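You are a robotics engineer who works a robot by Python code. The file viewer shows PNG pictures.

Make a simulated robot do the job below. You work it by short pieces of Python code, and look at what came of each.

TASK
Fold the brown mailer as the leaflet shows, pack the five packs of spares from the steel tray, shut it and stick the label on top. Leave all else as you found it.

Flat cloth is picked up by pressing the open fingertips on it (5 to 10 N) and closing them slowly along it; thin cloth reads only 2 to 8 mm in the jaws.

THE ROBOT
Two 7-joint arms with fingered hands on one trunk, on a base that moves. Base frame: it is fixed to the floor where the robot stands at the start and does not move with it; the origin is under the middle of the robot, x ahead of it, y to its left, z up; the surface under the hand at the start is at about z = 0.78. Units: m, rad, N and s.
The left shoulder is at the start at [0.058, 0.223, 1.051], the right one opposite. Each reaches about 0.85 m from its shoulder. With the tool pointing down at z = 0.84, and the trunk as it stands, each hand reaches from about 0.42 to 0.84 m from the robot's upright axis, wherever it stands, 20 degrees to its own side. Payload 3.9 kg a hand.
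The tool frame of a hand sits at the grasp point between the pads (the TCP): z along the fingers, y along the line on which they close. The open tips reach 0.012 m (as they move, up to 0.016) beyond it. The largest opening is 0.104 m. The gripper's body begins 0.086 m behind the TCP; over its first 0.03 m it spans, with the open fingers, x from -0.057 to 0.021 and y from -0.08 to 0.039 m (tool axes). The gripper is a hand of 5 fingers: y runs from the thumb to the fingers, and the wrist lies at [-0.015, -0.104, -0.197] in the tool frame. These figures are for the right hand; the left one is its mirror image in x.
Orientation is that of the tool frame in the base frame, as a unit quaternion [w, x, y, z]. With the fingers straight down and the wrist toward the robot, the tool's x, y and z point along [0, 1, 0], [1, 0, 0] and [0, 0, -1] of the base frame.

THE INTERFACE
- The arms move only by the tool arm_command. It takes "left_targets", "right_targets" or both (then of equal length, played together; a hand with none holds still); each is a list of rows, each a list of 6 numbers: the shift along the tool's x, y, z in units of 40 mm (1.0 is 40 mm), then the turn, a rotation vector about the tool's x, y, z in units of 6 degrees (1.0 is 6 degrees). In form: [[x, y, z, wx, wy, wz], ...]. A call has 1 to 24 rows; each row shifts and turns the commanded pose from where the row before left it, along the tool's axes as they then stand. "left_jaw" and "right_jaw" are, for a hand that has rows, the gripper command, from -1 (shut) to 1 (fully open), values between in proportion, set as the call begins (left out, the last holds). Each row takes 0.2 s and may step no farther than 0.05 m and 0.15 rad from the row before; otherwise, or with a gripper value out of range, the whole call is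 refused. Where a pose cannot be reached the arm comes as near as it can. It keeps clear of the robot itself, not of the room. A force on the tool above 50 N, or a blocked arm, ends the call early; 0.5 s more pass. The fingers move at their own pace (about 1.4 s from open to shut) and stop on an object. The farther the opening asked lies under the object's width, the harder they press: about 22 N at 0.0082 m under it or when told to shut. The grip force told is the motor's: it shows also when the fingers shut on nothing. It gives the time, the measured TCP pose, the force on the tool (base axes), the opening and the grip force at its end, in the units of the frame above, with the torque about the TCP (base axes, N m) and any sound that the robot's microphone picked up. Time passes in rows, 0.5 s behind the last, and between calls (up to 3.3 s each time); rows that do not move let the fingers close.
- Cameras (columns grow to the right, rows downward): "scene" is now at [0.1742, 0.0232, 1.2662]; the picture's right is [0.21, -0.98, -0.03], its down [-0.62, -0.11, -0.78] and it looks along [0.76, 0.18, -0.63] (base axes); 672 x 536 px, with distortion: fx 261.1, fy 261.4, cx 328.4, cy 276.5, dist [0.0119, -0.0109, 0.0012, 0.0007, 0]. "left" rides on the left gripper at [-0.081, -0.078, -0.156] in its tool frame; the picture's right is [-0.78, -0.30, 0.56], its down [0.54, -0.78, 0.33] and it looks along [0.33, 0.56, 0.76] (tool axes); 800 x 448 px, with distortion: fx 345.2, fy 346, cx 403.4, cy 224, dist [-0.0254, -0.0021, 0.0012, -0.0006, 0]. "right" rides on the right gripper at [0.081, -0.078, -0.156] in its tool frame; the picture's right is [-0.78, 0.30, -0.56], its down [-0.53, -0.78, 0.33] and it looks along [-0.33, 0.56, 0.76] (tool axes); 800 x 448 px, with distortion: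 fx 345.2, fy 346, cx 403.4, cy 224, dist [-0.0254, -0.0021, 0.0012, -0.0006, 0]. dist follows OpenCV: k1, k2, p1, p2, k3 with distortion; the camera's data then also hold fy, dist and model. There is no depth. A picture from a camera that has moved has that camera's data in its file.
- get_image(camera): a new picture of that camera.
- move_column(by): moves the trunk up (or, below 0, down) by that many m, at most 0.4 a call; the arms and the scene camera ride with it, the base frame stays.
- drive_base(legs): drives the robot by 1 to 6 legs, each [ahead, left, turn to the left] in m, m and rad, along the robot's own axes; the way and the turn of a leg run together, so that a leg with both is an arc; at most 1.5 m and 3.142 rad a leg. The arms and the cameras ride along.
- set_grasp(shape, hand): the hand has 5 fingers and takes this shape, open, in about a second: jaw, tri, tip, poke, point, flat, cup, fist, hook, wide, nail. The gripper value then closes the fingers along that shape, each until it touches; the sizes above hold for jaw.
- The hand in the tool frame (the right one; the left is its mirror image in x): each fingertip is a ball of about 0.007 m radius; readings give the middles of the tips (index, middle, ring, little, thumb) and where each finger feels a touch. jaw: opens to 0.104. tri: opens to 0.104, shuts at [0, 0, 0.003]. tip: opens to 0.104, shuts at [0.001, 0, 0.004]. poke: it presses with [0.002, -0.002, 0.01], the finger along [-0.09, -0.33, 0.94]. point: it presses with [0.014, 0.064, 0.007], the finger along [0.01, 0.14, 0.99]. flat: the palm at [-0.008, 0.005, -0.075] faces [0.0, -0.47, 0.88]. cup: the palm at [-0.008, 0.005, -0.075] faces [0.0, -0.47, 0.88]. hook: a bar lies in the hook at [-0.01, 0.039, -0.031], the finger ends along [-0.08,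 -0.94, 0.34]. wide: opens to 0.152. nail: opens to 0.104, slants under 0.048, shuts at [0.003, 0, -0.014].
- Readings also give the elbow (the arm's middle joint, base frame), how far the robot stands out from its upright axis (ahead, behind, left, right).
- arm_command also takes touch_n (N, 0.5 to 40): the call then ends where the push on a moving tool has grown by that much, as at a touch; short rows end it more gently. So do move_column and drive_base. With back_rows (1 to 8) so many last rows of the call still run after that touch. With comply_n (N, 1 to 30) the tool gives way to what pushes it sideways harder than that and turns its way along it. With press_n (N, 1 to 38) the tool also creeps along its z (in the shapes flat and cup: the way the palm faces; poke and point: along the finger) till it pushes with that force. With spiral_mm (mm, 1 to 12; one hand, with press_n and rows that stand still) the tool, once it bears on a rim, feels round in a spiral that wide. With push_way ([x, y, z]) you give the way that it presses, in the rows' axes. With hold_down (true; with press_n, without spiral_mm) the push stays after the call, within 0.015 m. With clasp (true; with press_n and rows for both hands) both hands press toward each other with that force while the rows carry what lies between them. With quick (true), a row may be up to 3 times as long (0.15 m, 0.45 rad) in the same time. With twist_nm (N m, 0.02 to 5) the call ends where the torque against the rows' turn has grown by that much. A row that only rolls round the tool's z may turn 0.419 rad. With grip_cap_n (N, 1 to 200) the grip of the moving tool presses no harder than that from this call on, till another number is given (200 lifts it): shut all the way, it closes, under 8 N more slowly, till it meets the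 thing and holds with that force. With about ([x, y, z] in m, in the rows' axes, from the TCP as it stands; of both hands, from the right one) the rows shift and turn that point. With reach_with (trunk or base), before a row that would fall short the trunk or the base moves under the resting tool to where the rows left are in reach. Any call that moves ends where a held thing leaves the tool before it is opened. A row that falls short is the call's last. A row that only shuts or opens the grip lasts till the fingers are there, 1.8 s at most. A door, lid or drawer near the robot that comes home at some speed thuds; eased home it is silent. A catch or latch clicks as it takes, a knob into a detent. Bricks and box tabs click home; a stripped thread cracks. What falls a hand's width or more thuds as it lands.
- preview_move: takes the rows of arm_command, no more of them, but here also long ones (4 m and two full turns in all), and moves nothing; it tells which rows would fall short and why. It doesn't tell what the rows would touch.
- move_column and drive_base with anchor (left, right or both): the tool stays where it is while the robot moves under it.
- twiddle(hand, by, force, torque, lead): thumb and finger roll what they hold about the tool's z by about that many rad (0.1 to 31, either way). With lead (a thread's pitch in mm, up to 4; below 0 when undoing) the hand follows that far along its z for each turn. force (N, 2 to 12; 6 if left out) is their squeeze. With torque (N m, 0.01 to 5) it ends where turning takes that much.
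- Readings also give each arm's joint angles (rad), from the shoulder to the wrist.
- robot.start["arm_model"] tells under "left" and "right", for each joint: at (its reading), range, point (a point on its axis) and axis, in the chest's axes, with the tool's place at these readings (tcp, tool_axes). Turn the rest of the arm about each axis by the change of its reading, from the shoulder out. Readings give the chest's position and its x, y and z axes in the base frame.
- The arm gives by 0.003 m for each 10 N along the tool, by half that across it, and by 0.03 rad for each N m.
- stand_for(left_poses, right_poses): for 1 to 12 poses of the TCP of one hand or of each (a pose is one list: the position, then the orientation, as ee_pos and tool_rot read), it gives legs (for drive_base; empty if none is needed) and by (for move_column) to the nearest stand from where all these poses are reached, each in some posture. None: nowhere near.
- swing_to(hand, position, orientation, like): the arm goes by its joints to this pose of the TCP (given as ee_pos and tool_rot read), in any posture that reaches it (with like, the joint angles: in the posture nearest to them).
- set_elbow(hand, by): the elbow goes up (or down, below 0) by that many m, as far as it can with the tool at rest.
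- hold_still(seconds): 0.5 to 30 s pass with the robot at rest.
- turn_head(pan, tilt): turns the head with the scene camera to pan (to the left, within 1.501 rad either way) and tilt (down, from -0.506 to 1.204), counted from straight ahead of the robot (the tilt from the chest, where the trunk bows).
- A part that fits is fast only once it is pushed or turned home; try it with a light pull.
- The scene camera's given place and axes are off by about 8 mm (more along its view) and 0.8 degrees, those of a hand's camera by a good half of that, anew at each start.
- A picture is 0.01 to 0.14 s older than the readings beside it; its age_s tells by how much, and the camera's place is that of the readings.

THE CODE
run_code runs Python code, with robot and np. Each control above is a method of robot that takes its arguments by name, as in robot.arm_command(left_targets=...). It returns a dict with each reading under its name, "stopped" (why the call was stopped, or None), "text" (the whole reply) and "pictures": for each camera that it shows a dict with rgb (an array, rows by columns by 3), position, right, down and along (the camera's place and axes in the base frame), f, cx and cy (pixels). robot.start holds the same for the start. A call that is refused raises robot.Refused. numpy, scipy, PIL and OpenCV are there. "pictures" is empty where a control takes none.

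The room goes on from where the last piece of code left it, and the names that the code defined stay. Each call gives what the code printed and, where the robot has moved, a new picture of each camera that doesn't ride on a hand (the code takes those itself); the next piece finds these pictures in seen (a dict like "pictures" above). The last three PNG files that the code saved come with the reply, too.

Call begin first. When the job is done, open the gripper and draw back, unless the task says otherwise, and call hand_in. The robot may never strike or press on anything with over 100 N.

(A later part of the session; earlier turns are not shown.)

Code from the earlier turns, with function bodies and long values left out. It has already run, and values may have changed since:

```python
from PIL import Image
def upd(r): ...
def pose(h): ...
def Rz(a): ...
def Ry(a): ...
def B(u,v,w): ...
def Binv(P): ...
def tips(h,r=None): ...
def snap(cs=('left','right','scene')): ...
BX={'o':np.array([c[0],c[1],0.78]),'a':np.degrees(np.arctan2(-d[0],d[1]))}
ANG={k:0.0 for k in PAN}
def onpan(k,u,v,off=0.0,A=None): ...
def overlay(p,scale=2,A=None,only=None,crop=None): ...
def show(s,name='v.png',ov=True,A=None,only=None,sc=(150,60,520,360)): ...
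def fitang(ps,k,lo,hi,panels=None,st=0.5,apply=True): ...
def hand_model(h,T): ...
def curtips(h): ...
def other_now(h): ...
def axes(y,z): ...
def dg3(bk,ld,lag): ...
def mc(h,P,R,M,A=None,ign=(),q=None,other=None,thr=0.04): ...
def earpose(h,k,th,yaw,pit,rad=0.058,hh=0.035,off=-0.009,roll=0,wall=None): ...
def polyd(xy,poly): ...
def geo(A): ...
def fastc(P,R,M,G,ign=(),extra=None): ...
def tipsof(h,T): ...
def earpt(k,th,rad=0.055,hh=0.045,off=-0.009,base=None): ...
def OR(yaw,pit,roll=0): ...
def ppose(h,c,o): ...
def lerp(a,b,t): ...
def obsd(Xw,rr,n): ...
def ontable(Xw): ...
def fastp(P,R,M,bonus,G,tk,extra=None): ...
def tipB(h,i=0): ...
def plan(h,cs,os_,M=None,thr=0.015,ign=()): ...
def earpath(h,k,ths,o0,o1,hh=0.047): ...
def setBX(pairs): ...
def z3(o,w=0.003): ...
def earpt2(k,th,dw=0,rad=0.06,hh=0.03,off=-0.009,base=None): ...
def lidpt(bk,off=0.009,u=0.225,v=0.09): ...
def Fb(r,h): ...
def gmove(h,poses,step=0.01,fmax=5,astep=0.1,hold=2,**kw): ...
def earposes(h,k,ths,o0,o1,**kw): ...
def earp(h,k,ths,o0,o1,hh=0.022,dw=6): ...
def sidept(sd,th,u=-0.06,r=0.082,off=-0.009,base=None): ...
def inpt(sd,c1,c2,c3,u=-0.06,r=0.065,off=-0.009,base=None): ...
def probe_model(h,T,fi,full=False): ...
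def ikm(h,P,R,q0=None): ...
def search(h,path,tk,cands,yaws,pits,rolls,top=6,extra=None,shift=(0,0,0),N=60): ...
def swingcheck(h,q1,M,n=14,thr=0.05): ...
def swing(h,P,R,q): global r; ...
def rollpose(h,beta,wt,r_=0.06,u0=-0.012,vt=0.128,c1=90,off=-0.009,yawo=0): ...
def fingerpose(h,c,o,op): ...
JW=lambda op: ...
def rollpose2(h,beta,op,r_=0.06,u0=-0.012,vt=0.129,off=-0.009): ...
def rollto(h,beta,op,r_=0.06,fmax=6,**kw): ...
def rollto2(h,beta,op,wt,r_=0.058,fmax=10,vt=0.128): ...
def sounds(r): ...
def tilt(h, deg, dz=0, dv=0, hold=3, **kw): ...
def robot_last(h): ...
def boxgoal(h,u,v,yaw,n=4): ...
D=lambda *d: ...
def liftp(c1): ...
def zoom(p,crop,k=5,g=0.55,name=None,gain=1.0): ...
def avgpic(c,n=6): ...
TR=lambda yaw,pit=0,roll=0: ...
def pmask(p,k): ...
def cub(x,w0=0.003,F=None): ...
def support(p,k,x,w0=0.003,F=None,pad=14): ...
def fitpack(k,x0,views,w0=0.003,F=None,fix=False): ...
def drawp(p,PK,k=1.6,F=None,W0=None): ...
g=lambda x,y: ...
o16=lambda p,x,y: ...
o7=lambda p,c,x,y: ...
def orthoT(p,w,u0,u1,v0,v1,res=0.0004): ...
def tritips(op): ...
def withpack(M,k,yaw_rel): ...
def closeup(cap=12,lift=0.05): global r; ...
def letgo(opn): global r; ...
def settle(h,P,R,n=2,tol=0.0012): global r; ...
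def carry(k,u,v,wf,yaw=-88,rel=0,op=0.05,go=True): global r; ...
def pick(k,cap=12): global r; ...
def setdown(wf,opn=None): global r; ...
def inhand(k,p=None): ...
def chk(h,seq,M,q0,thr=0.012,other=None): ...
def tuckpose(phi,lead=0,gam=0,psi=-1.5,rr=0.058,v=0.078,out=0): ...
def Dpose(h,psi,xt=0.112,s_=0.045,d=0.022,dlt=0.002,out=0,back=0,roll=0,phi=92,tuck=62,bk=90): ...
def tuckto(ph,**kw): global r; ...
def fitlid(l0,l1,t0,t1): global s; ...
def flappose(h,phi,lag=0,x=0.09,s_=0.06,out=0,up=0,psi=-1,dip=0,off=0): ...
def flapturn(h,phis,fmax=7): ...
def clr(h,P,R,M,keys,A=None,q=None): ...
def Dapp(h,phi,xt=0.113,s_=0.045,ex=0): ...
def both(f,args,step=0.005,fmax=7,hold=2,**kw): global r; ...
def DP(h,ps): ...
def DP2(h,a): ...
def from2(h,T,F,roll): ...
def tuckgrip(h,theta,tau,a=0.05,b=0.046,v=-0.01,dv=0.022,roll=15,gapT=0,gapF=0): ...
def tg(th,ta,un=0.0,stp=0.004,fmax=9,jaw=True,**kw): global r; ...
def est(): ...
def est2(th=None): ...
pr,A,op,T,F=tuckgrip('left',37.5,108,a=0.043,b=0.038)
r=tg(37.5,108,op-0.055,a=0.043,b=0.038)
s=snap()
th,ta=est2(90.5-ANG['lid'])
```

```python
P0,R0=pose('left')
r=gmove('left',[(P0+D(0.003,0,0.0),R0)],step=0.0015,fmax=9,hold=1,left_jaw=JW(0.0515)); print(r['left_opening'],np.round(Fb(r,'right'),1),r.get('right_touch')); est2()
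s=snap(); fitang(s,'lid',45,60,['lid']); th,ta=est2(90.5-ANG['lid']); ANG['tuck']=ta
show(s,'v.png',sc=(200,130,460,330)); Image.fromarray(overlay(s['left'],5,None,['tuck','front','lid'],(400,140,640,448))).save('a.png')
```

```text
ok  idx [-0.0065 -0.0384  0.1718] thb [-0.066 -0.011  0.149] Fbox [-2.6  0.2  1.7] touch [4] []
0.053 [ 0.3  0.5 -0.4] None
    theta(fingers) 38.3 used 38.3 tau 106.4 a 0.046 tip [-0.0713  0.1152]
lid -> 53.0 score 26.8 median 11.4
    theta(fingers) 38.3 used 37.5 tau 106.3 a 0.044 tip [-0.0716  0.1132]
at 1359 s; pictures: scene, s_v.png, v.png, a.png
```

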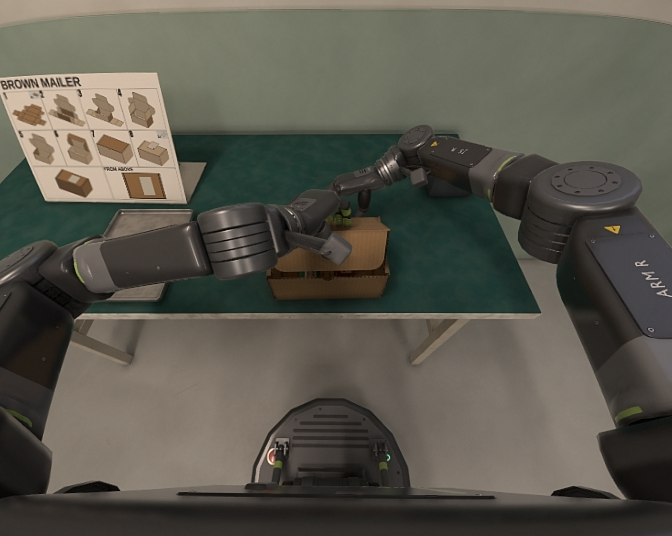

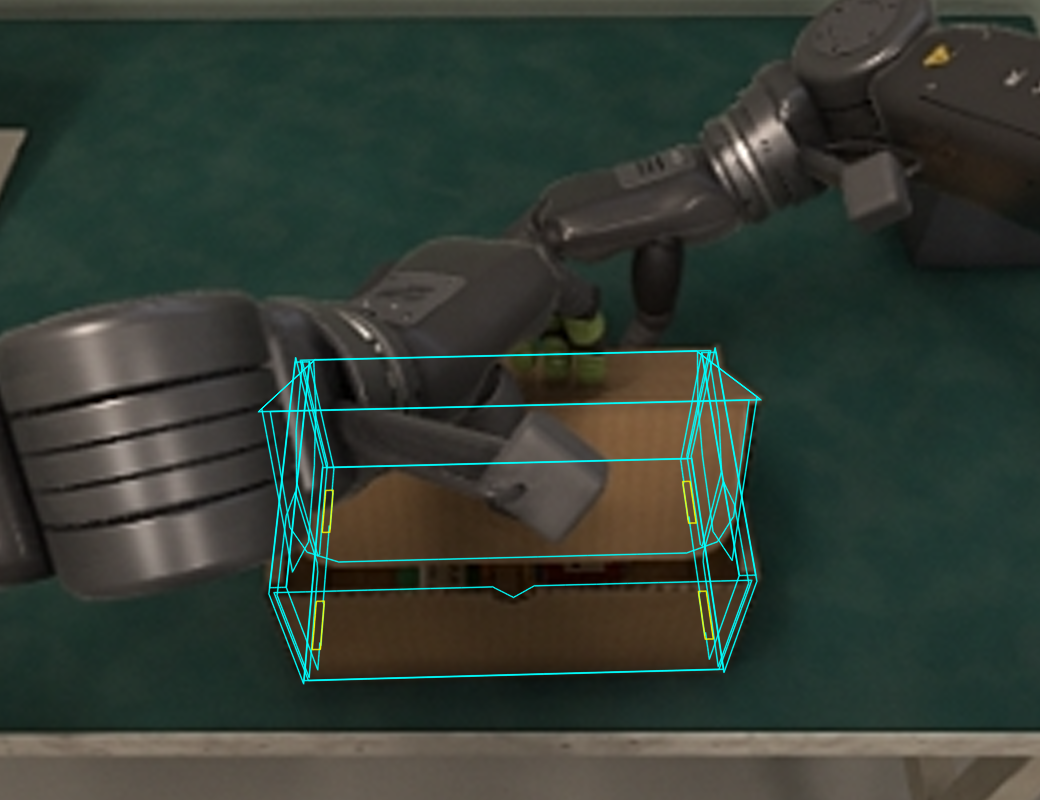

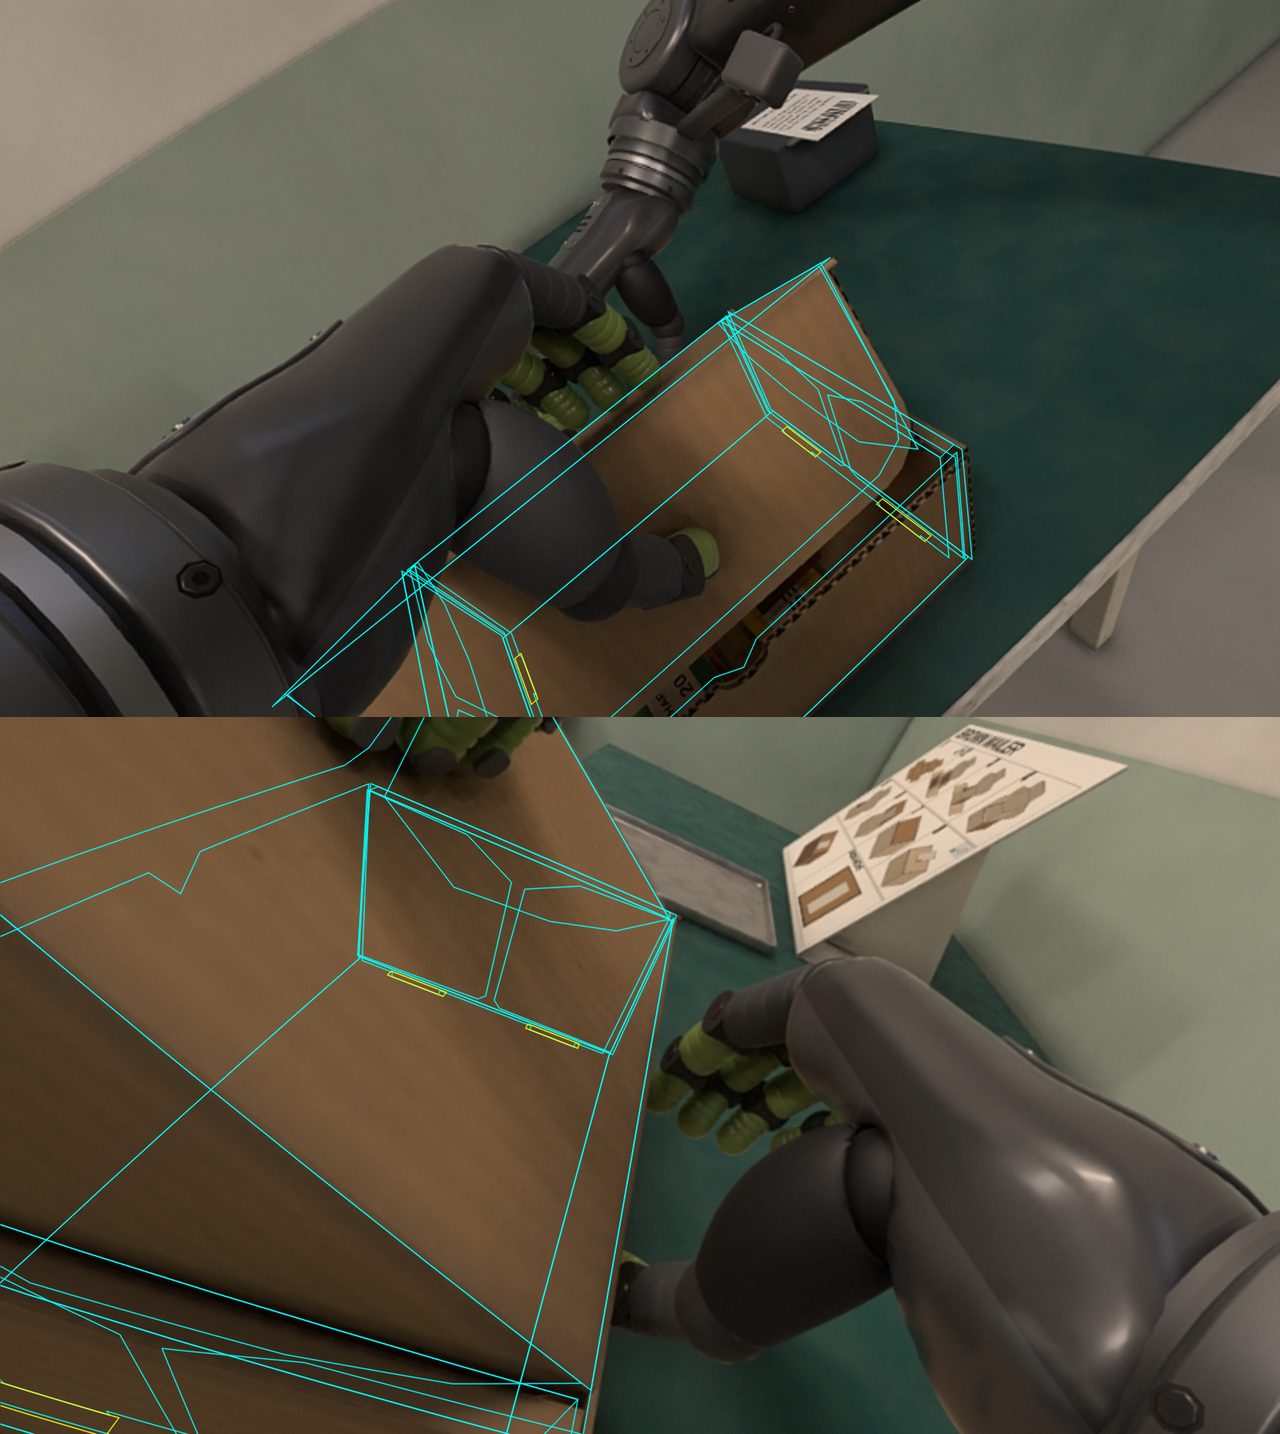

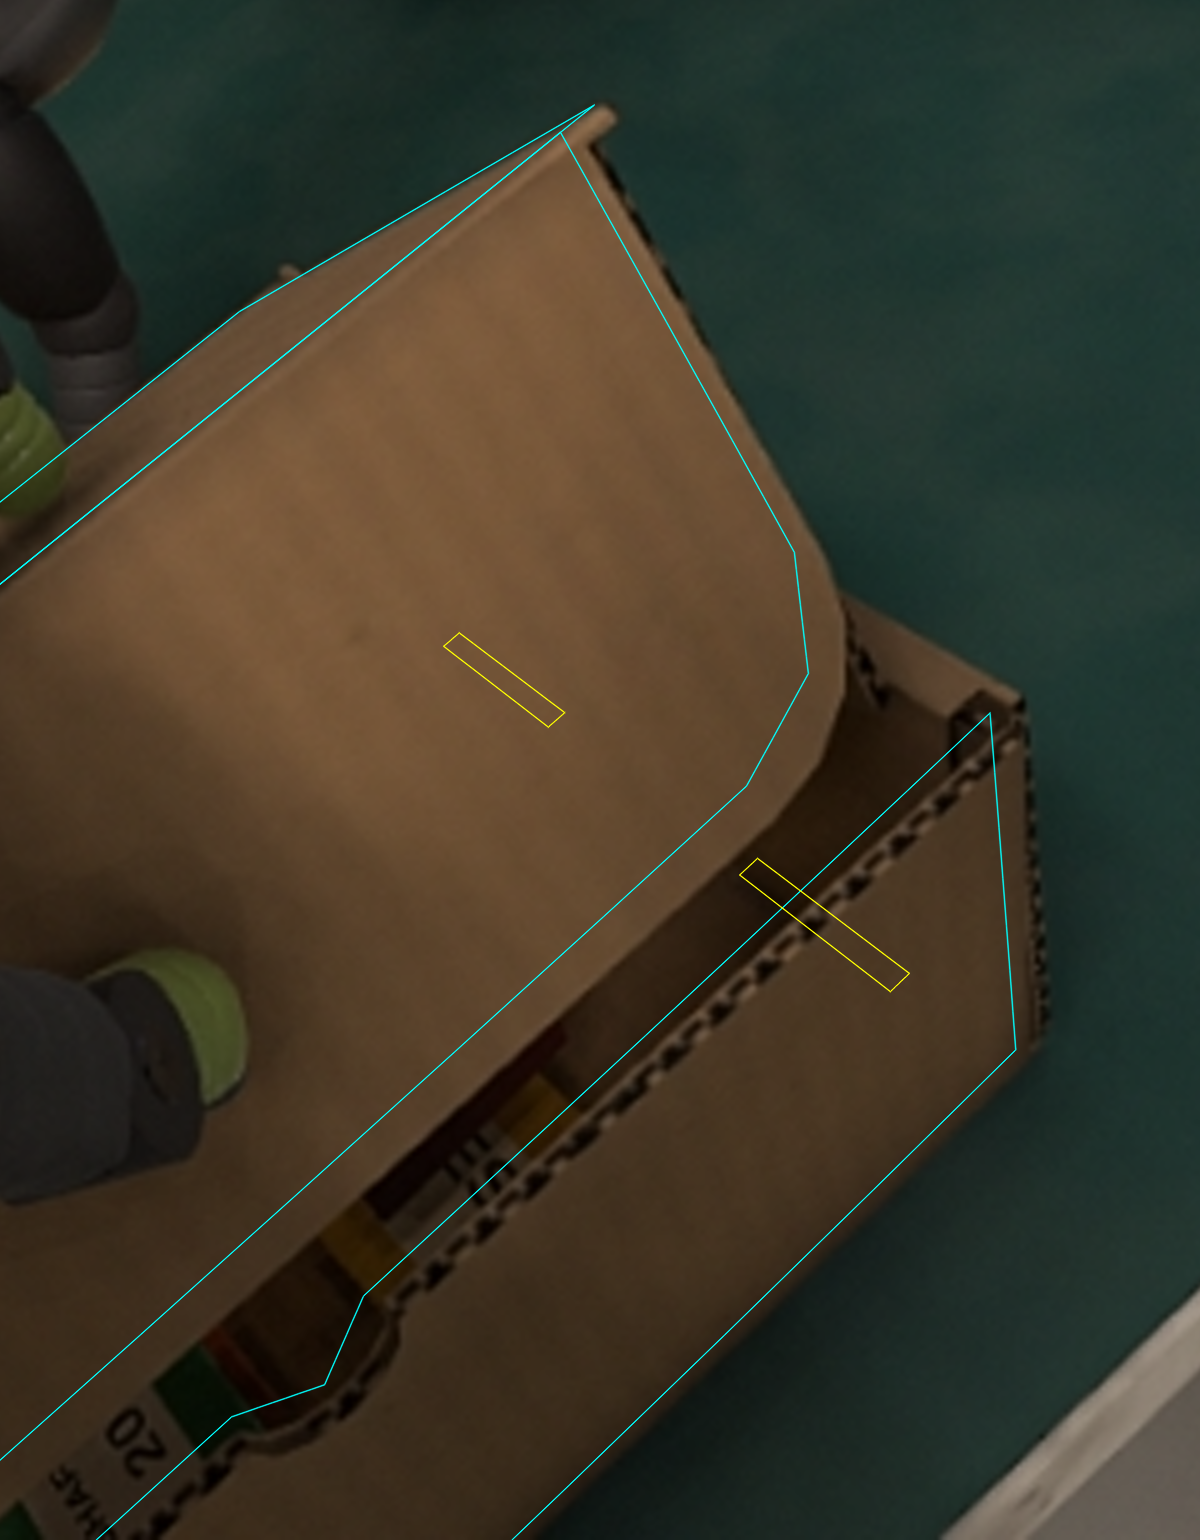

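```python
Hb=onpan('lid',0.17,0,0,dict(ANG,back=89.5)); Hw=B(*Hb)
def abouthinge(P,R,deg,du=0):
    Q=Rz(BX['a'])@Ry(-deg)@Rz(-BX['a']); return (Hw+Q@(P-Hw)+D(du,0,0),Q@R)
P0,R0=pose('left'); print(Binv(abouthinge(P0,R0,6)[0])-Binv(P0))
r=gmove('left',[abouthinge(P0,R0,d,0.001) for d in (3,6,9,12)],step=0.004,astep=0.05,fmax=4,hold=1); print(r['left_opening'],np.round(Fb(r,'right'),1),r.get('right_touch')); est2()
s=snap(); fitang(s,'lid',52,70,['lid']); th,ta=est2(90.5-ANG['lid']); ANG['tuck']=ta
show(s,'v.png',sc=(200,130,460,330)); zoom(s['left'],(400,140,700,448),4,0.7,'a.png');
```

```text
[-6.39815450e-03 -3.46944695e-18 -1.19231361e-02]
ok  idx [-0.0189 -0.0375  0.1537] thb [-0.07  -0.01   0.121] Fbox [-2.1  0.3  2.9] touch [0, 4] []
0.0513 [-0.5  1.3  0. ] None
    theta(fingers) 26.9 used 26.9 tau 110.6 a 0.045 tip [-0.0663  0.085 ]
lid -> 63.5 score 32.9 median 13.1
    theta(fingers) 26.9 used 27.0 tau 110.6 a 0.045 tip [-0.0663  0.0851]
at 1362 s; pictures: scene, s_v.png, v.png, a.png
```

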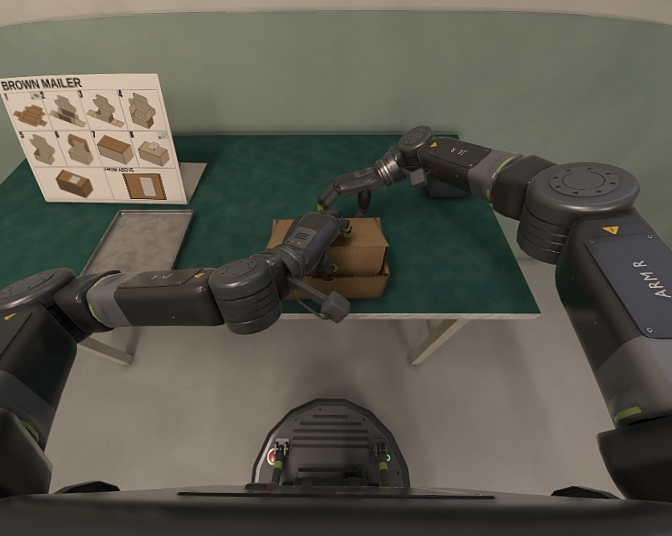

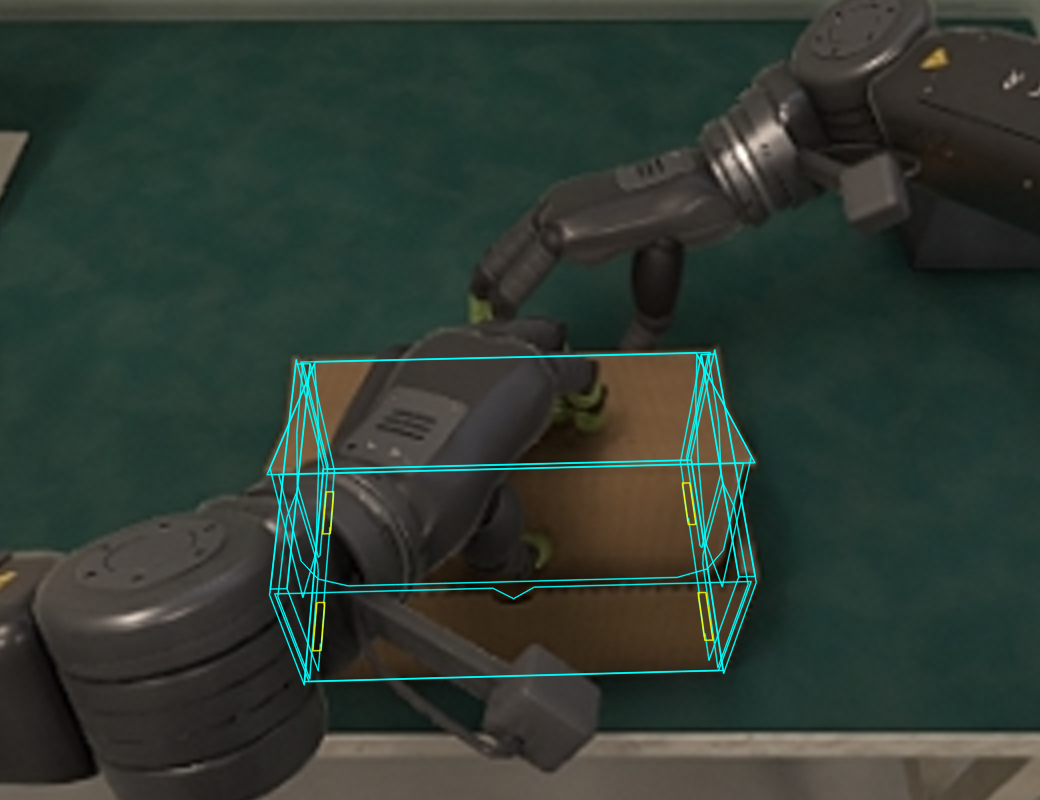

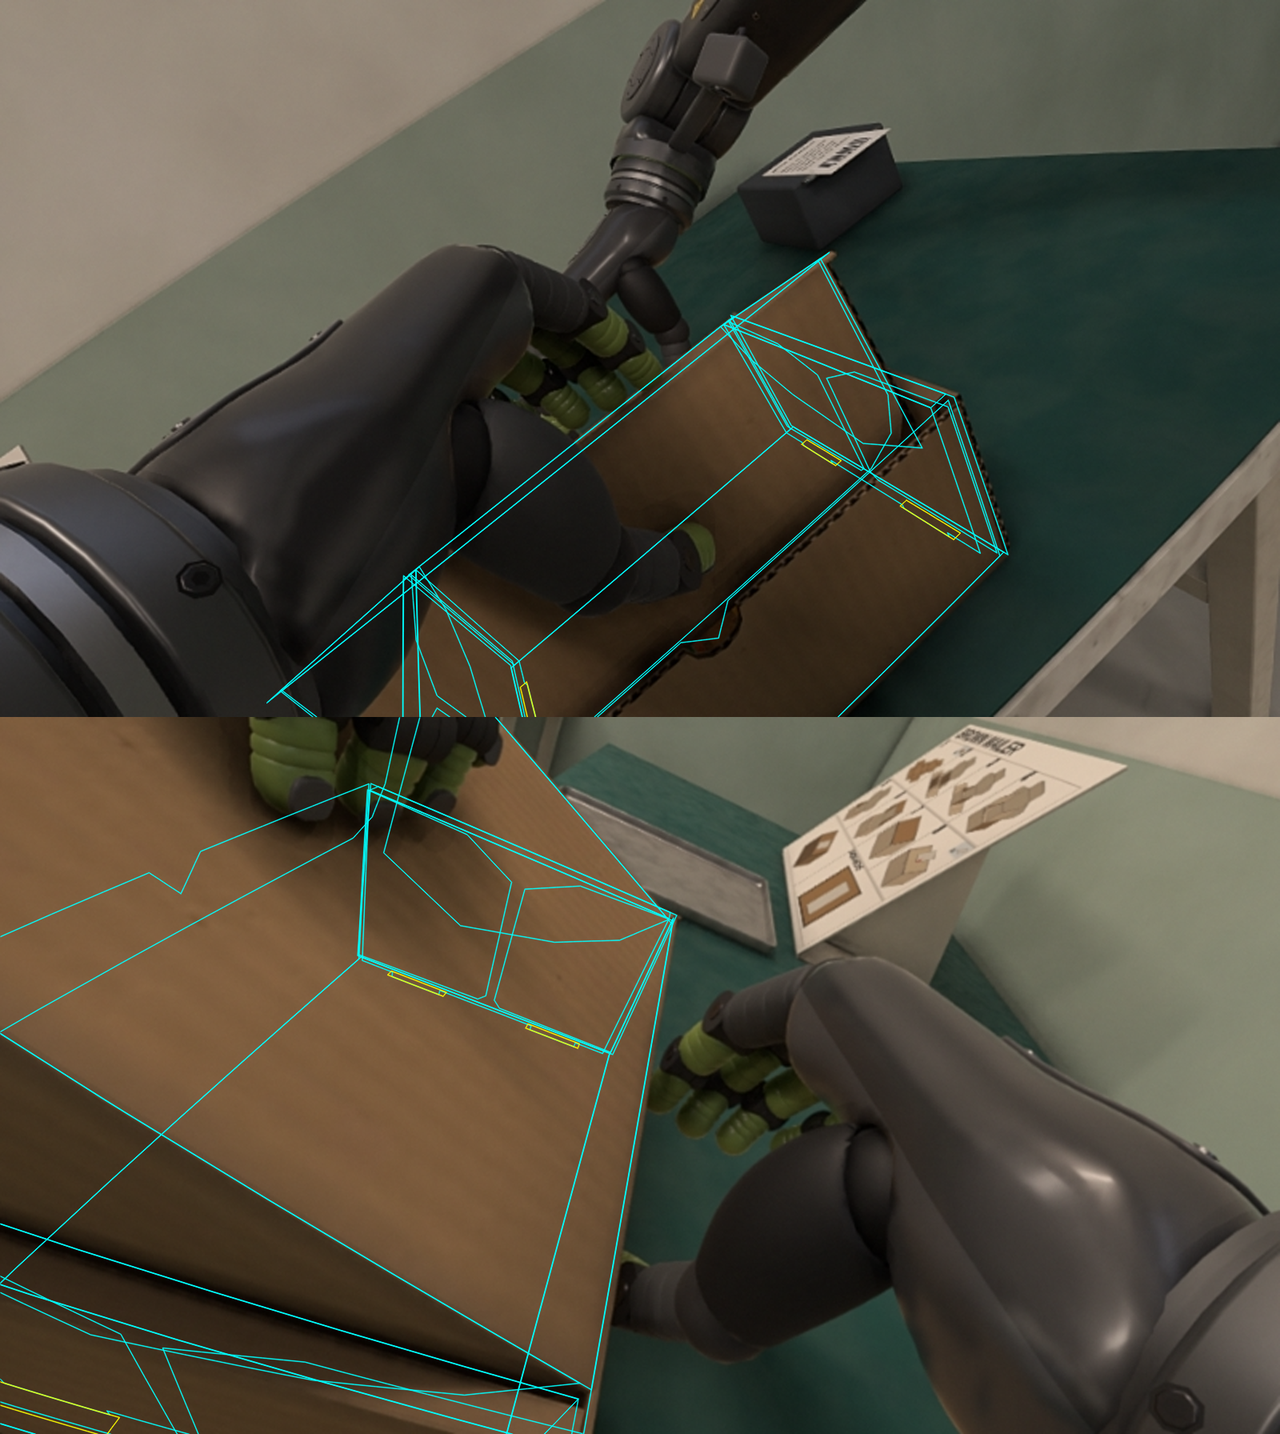

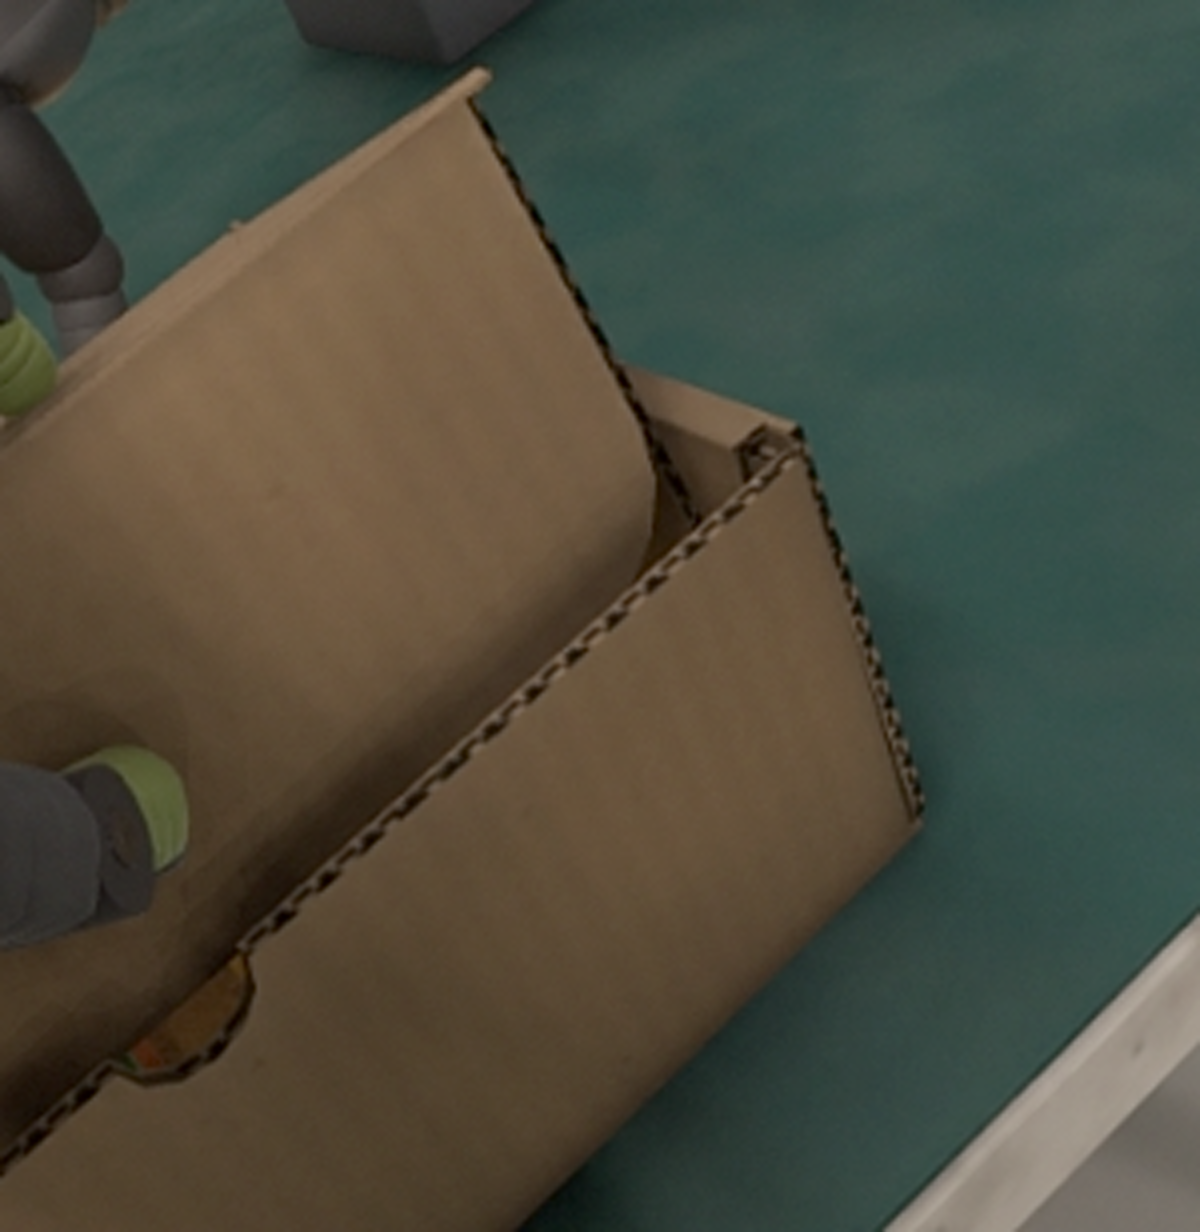

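```python
P0,R0=pose('left'); TL=np.array(r['left_fingertips']); TL[:,2]+=0
def lidpush(th,u,rot):
    Q=Rz(BX['a'])@Ry(rot)@Rz(-BX['a']); R=Q@R0
    rel=(Rz(-BX['a'])@R@(TL-TL[0]).T).T
    n=np.array([np.sin(np.radians(th)),0,np.cos(np.radians(th))])
    p0=np.array([u,-0.0375,0.1]); d=((p0+rel[:4]-Hb)@n).min(); p0[2]+=(0.0078-d)/n[2]
    return (B(*p0)-R@TL[0],R),p0+rel[4]
seq=[(25,-0.020,6),(22,-0.022,14),(17,-0.024,20),(12,-0.026,25)]
q=r['left_joint angles']
for a in seq:
    pr_,tb=lidpush(*a); q=chk('left',[(a,pr_,dict(ANG,lid=90.5-a[0],tuck=np.interp(a[0],[0,12,27],[90,95,104])))],hand_model('left',curtips('left')),q,thr=0.008,other=other_now('right')); print('     thumb',tb.round(3))
r=gmove('left',[lidpush(*a)[0] for a in seq],step=0.004,astep=0.05,fmax=7,hold=1); est2(); print(np.round(Fb(r,'right'),1),r.get('right_touch'))
s=snap(); fitang(s,'lid',68,88,['lid']); ANG['tuck']=95; show(s,'v.png',sc=(200,130,460,330))
```

```text
(25, -0.02, 6) [ 1.12  0.62 -1.31  2.36  0.25 -1.29  1.35]  thumb3/tuck:-3 index3/lid:-1 middle3/lid:1 ring3/lid:2
     thumb [-0.075 -0.01   0.123]
  (22, -0.022, 14) [ 1.16  0.61 -1.27  2.32  0.45 -1.3   1.35]  middle3/lid:-1 index3/lid:-0 ring3/lid:0 thumb3/tuck:2
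     thumb [-0.08  -0.01   0.126]
  (17, -0.024, 20) [ 1.18  0.61 -1.24  2.28  0.58 -1.29  1.34]  ring3/lid:-1 middle3/lid:-0 index3/lid:1 thumb3/tuck:4
     thumb [-0.084 -0.01   0.125]
  (12, -0.026, 25) [ 1.19  0.61 -1.22  2.25  0.69 -1.29  1.33]  ring3/lid:-1 middle3/lid:1 index3/lid:4 thumb3/tuck:6 little3/lid:7 thumb3/lid:7
     thumb [-0.087 -0.01   0.123]
ok  idx [-0.0264 -0.0401  0.1311] thb [-0.086 -0.012  0.122] Fbox [ 0.8 -0.1  2.4] touch [1, 2] []
    theta(fingers) 12.1 used 12.1 tau 60.6 a 0.015 tip [-0.1233  0.0681]
[ 0.4 -0.6  0.3] None
lid -> 80.0 score 40.3 median 22.1
at 1365 s; pictures: scene, s_v.png, v.png
```

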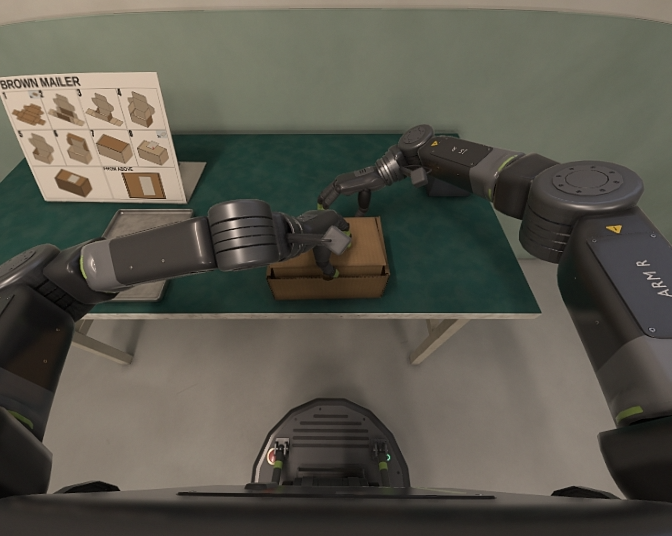

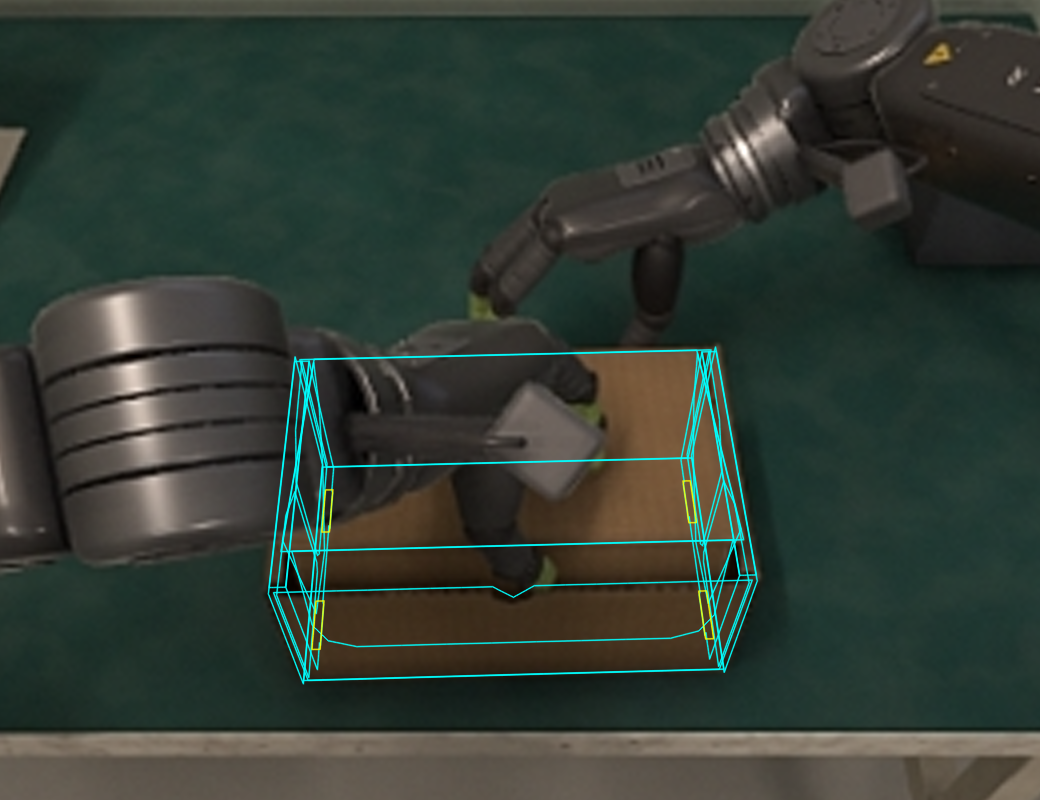

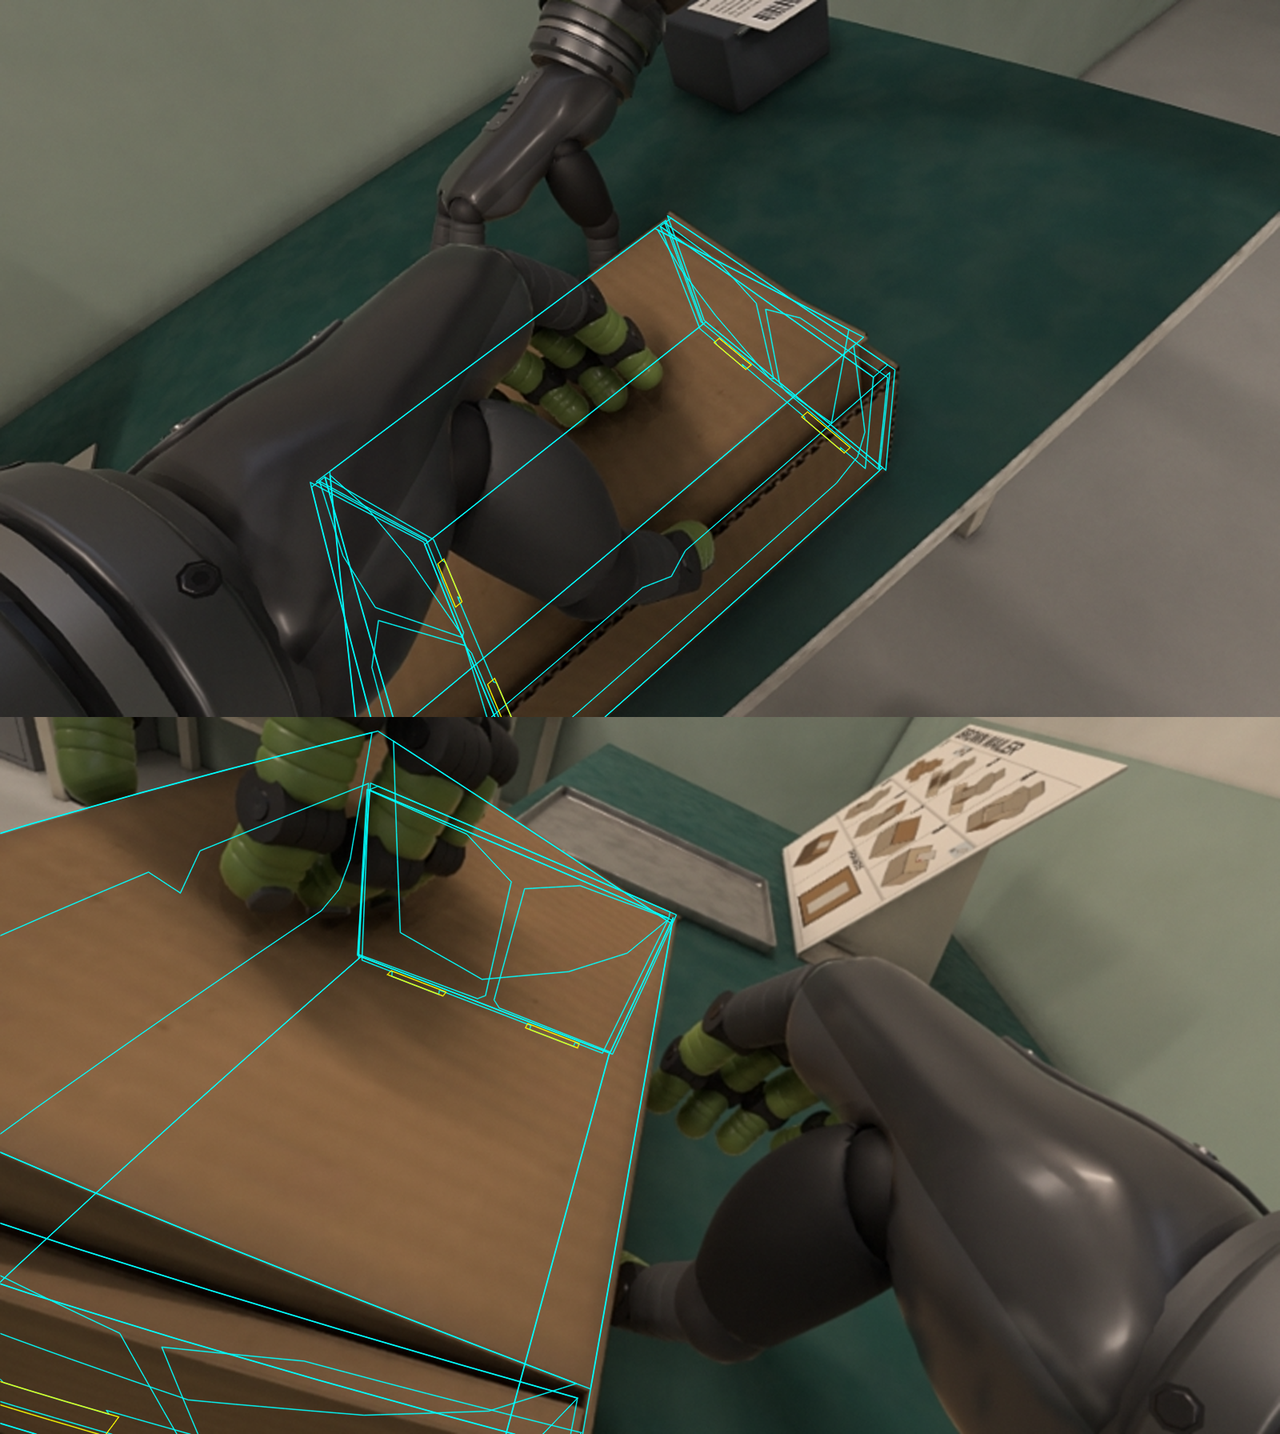

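```python
P1,R1=pose('left')
r=gmove('left',[(P1-0.009*R1[:,1]+D(0,0,0.001),R1)],step=0.003,fmax=6,hold=1,left_jaw=JW(0.07))
P0,R0=pose('left'); TL=np.array(r['left_fingertips']); u0=Binv(tips('left',r)[0])[0]
seq=[(8,u0-0.001,1),(4,u0-0.002,2),(0,u0-0.002,3)]
q=r['left_joint angles']
for a in seq:
    pr_,tb=lidpush(*a); q=chk('left',[(a,pr_,dict(ANG,lid=90.5-a[0],tuck=np.interp(a[0],[0,12,27],[90,95,104])))],hand_model('left',curtips('left')),q,thr=0.008,other=other_now('right')); print('     thumb',tb.round(3))
r=gmove('left',[lidpush(*a)[0] for a in seq],step=0.003,astep=0.05,fmax=6,hold=2); print('theta',est()[0],[Binv(t).round(4) for t in tips('left',r)])
s=snap(); fitang(s,'lid',82,96,['lid']); ANG['tuck']=90; show(s,'v.png',sc=(200,130,460,330),ov=False)
```

```text
ok  idx [-0.0241 -0.037   0.1295] thb [-0.102 -0.004  0.119] Fbox [ 0.8 -0.3  1.7] touch [1, 2] []
  (8, np.float64(-0.025132804763567426), 1) [ 1.18  0.62 -1.23  2.27  0.69 -1.3   1.34]  ring3/lid:-1 middle3/lid:1 index3/lid:5
     thumb [-0.103 -0.004  0.116]
  (4, np.float64(-0.026132804763567427), 2) [ 1.18  0.62 -1.24  2.26  0.7  -1.29  1.34]  ring3/lid:-1 middle3/lid:1 index3/lid:6
     thumb [-0.104 -0.004  0.111]
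  (0, np.float64(-0.026132804763567427), 3) [ 1.17  0.62 -1.24  2.25  0.71 -1.28  1.34]  ring3/lid:-1 middle3/lid:2 little3/lid:7 index3/lid:8
     thumb [-0.104 -0.004  0.106]
ok  idx [-0.0288 -0.0384  0.1139] thb [-0.107 -0.005  0.108] Fbox [ 0.  -0.9  2.6] touch [2] []
theta 0.8890444887433006 [array([-0.0288, -0.0384,  0.1139]), array([-0.0239, -0.0238,  0.1081]), array([-0.0179, -0.0077,  0.1058]), array([-0.01  ,  0.0086,  0.114 ]), array([-0.1067, -0.0049,  0.1077])]
lid -> 90.5 score 54.7 median 39.4
at 1368 s; pictures: scene, s_v.png, v.png
```

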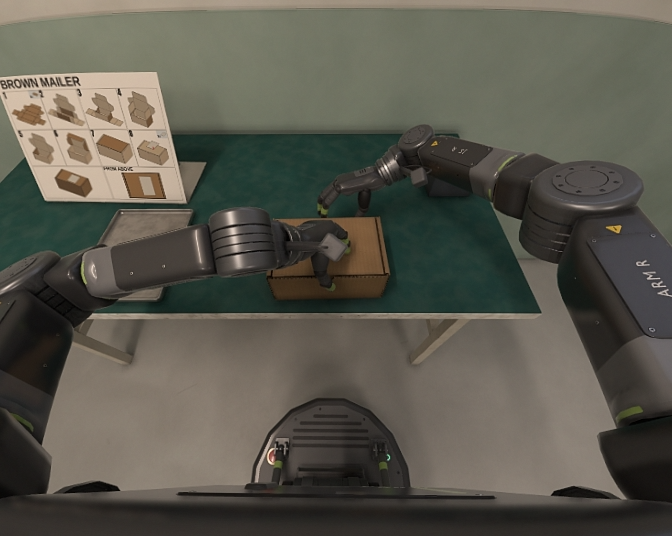

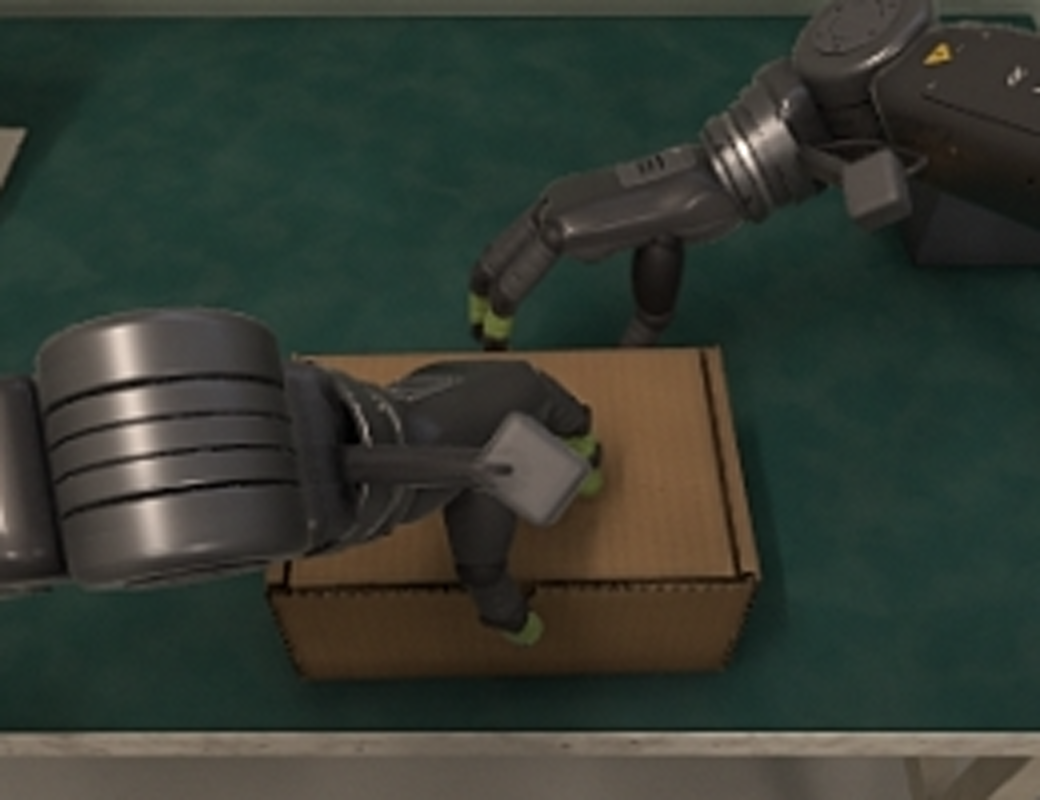

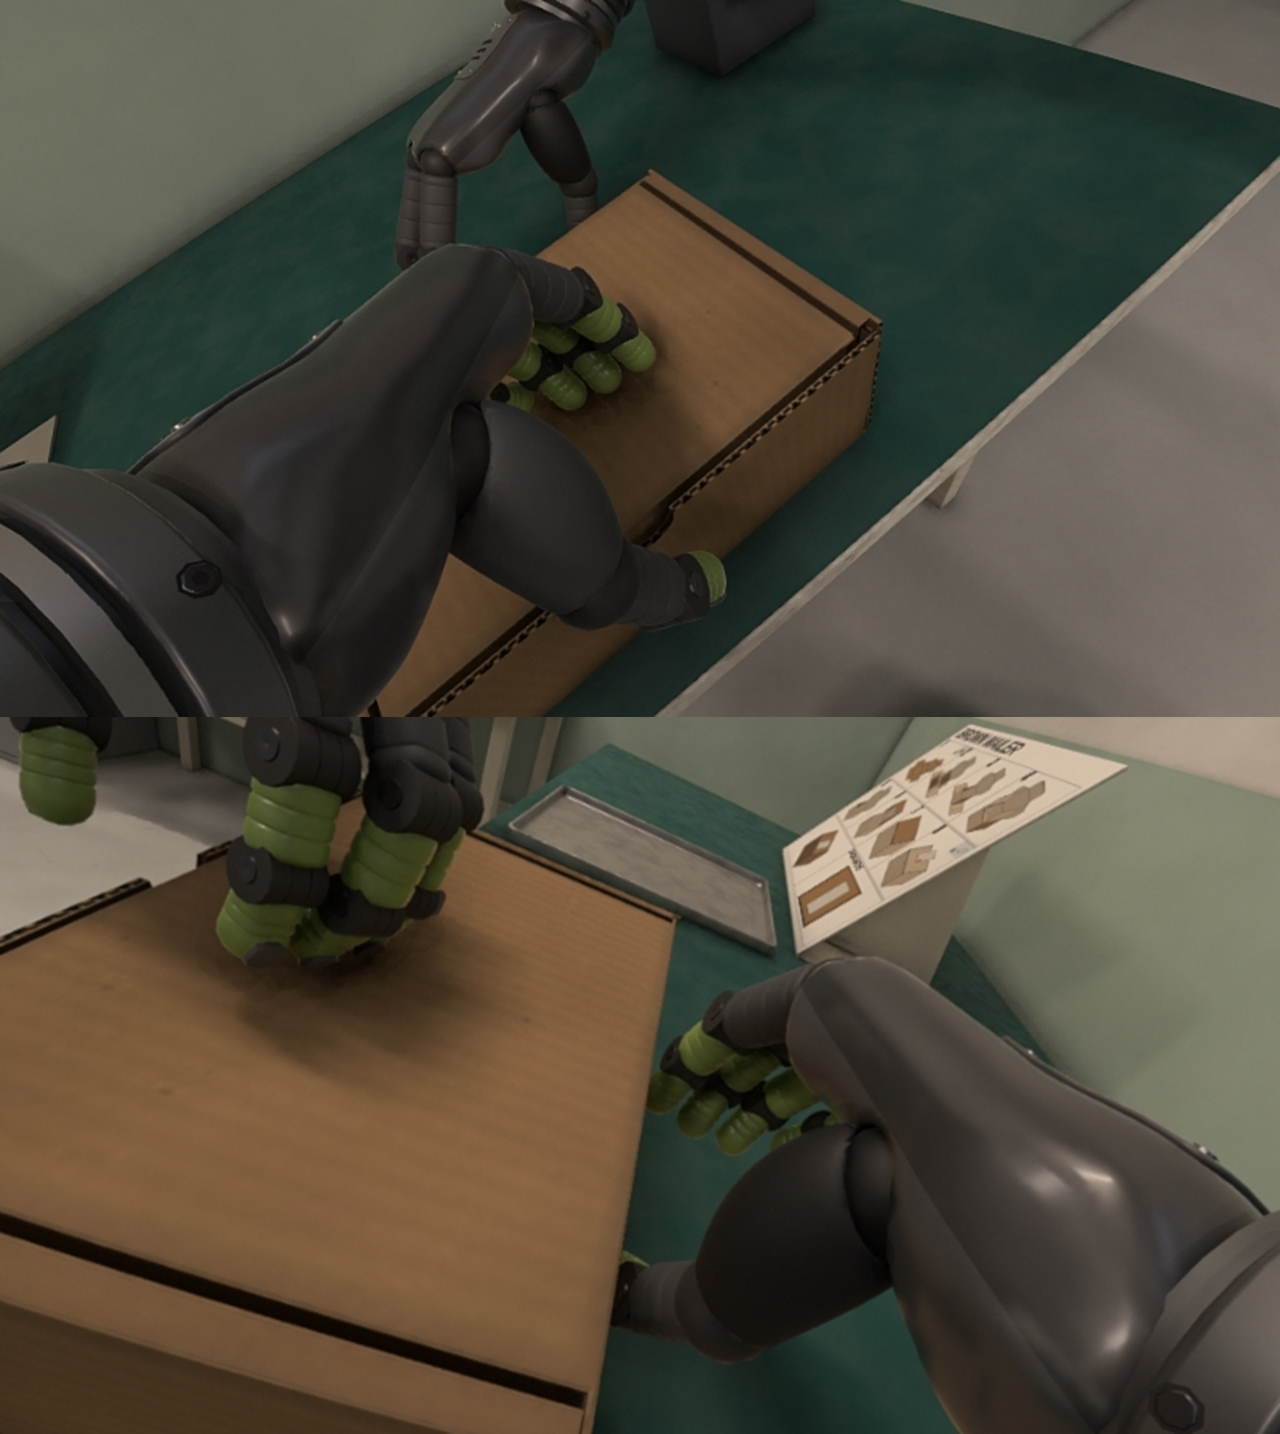

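```python
s0=snap(); r=upd(robot.hold_still(seconds=15)); print(np.round(Fb(r,'left'),2), r.get('left_mean force'))
P1,R1=pose('left'); PLID=(P1,R1)
r=gmove('left',[(P1+D(0,0,0.018),R1)],step=0.002,fmax=6,hold=2)
r=upd(robot.hold_still(seconds=3)); s=snap(); fitang(s,'lid',78,96,['lid']); show(s,'v.png',sc=(200,130,460,330),ov=False)
```

```text
[-0.48 -0.88 -1.  ] [-0.05, 0.0, 1.29]
ok  idx [-0.0254 -0.0394  0.1309] thb [-0.103 -0.006  0.125] Fbox [ 0.   0.  -0.2] touch [] []
lid -> 91.0 score 63.2 median 34.5
at 1388 s; pictures: scene, s_v.png, v.png
```

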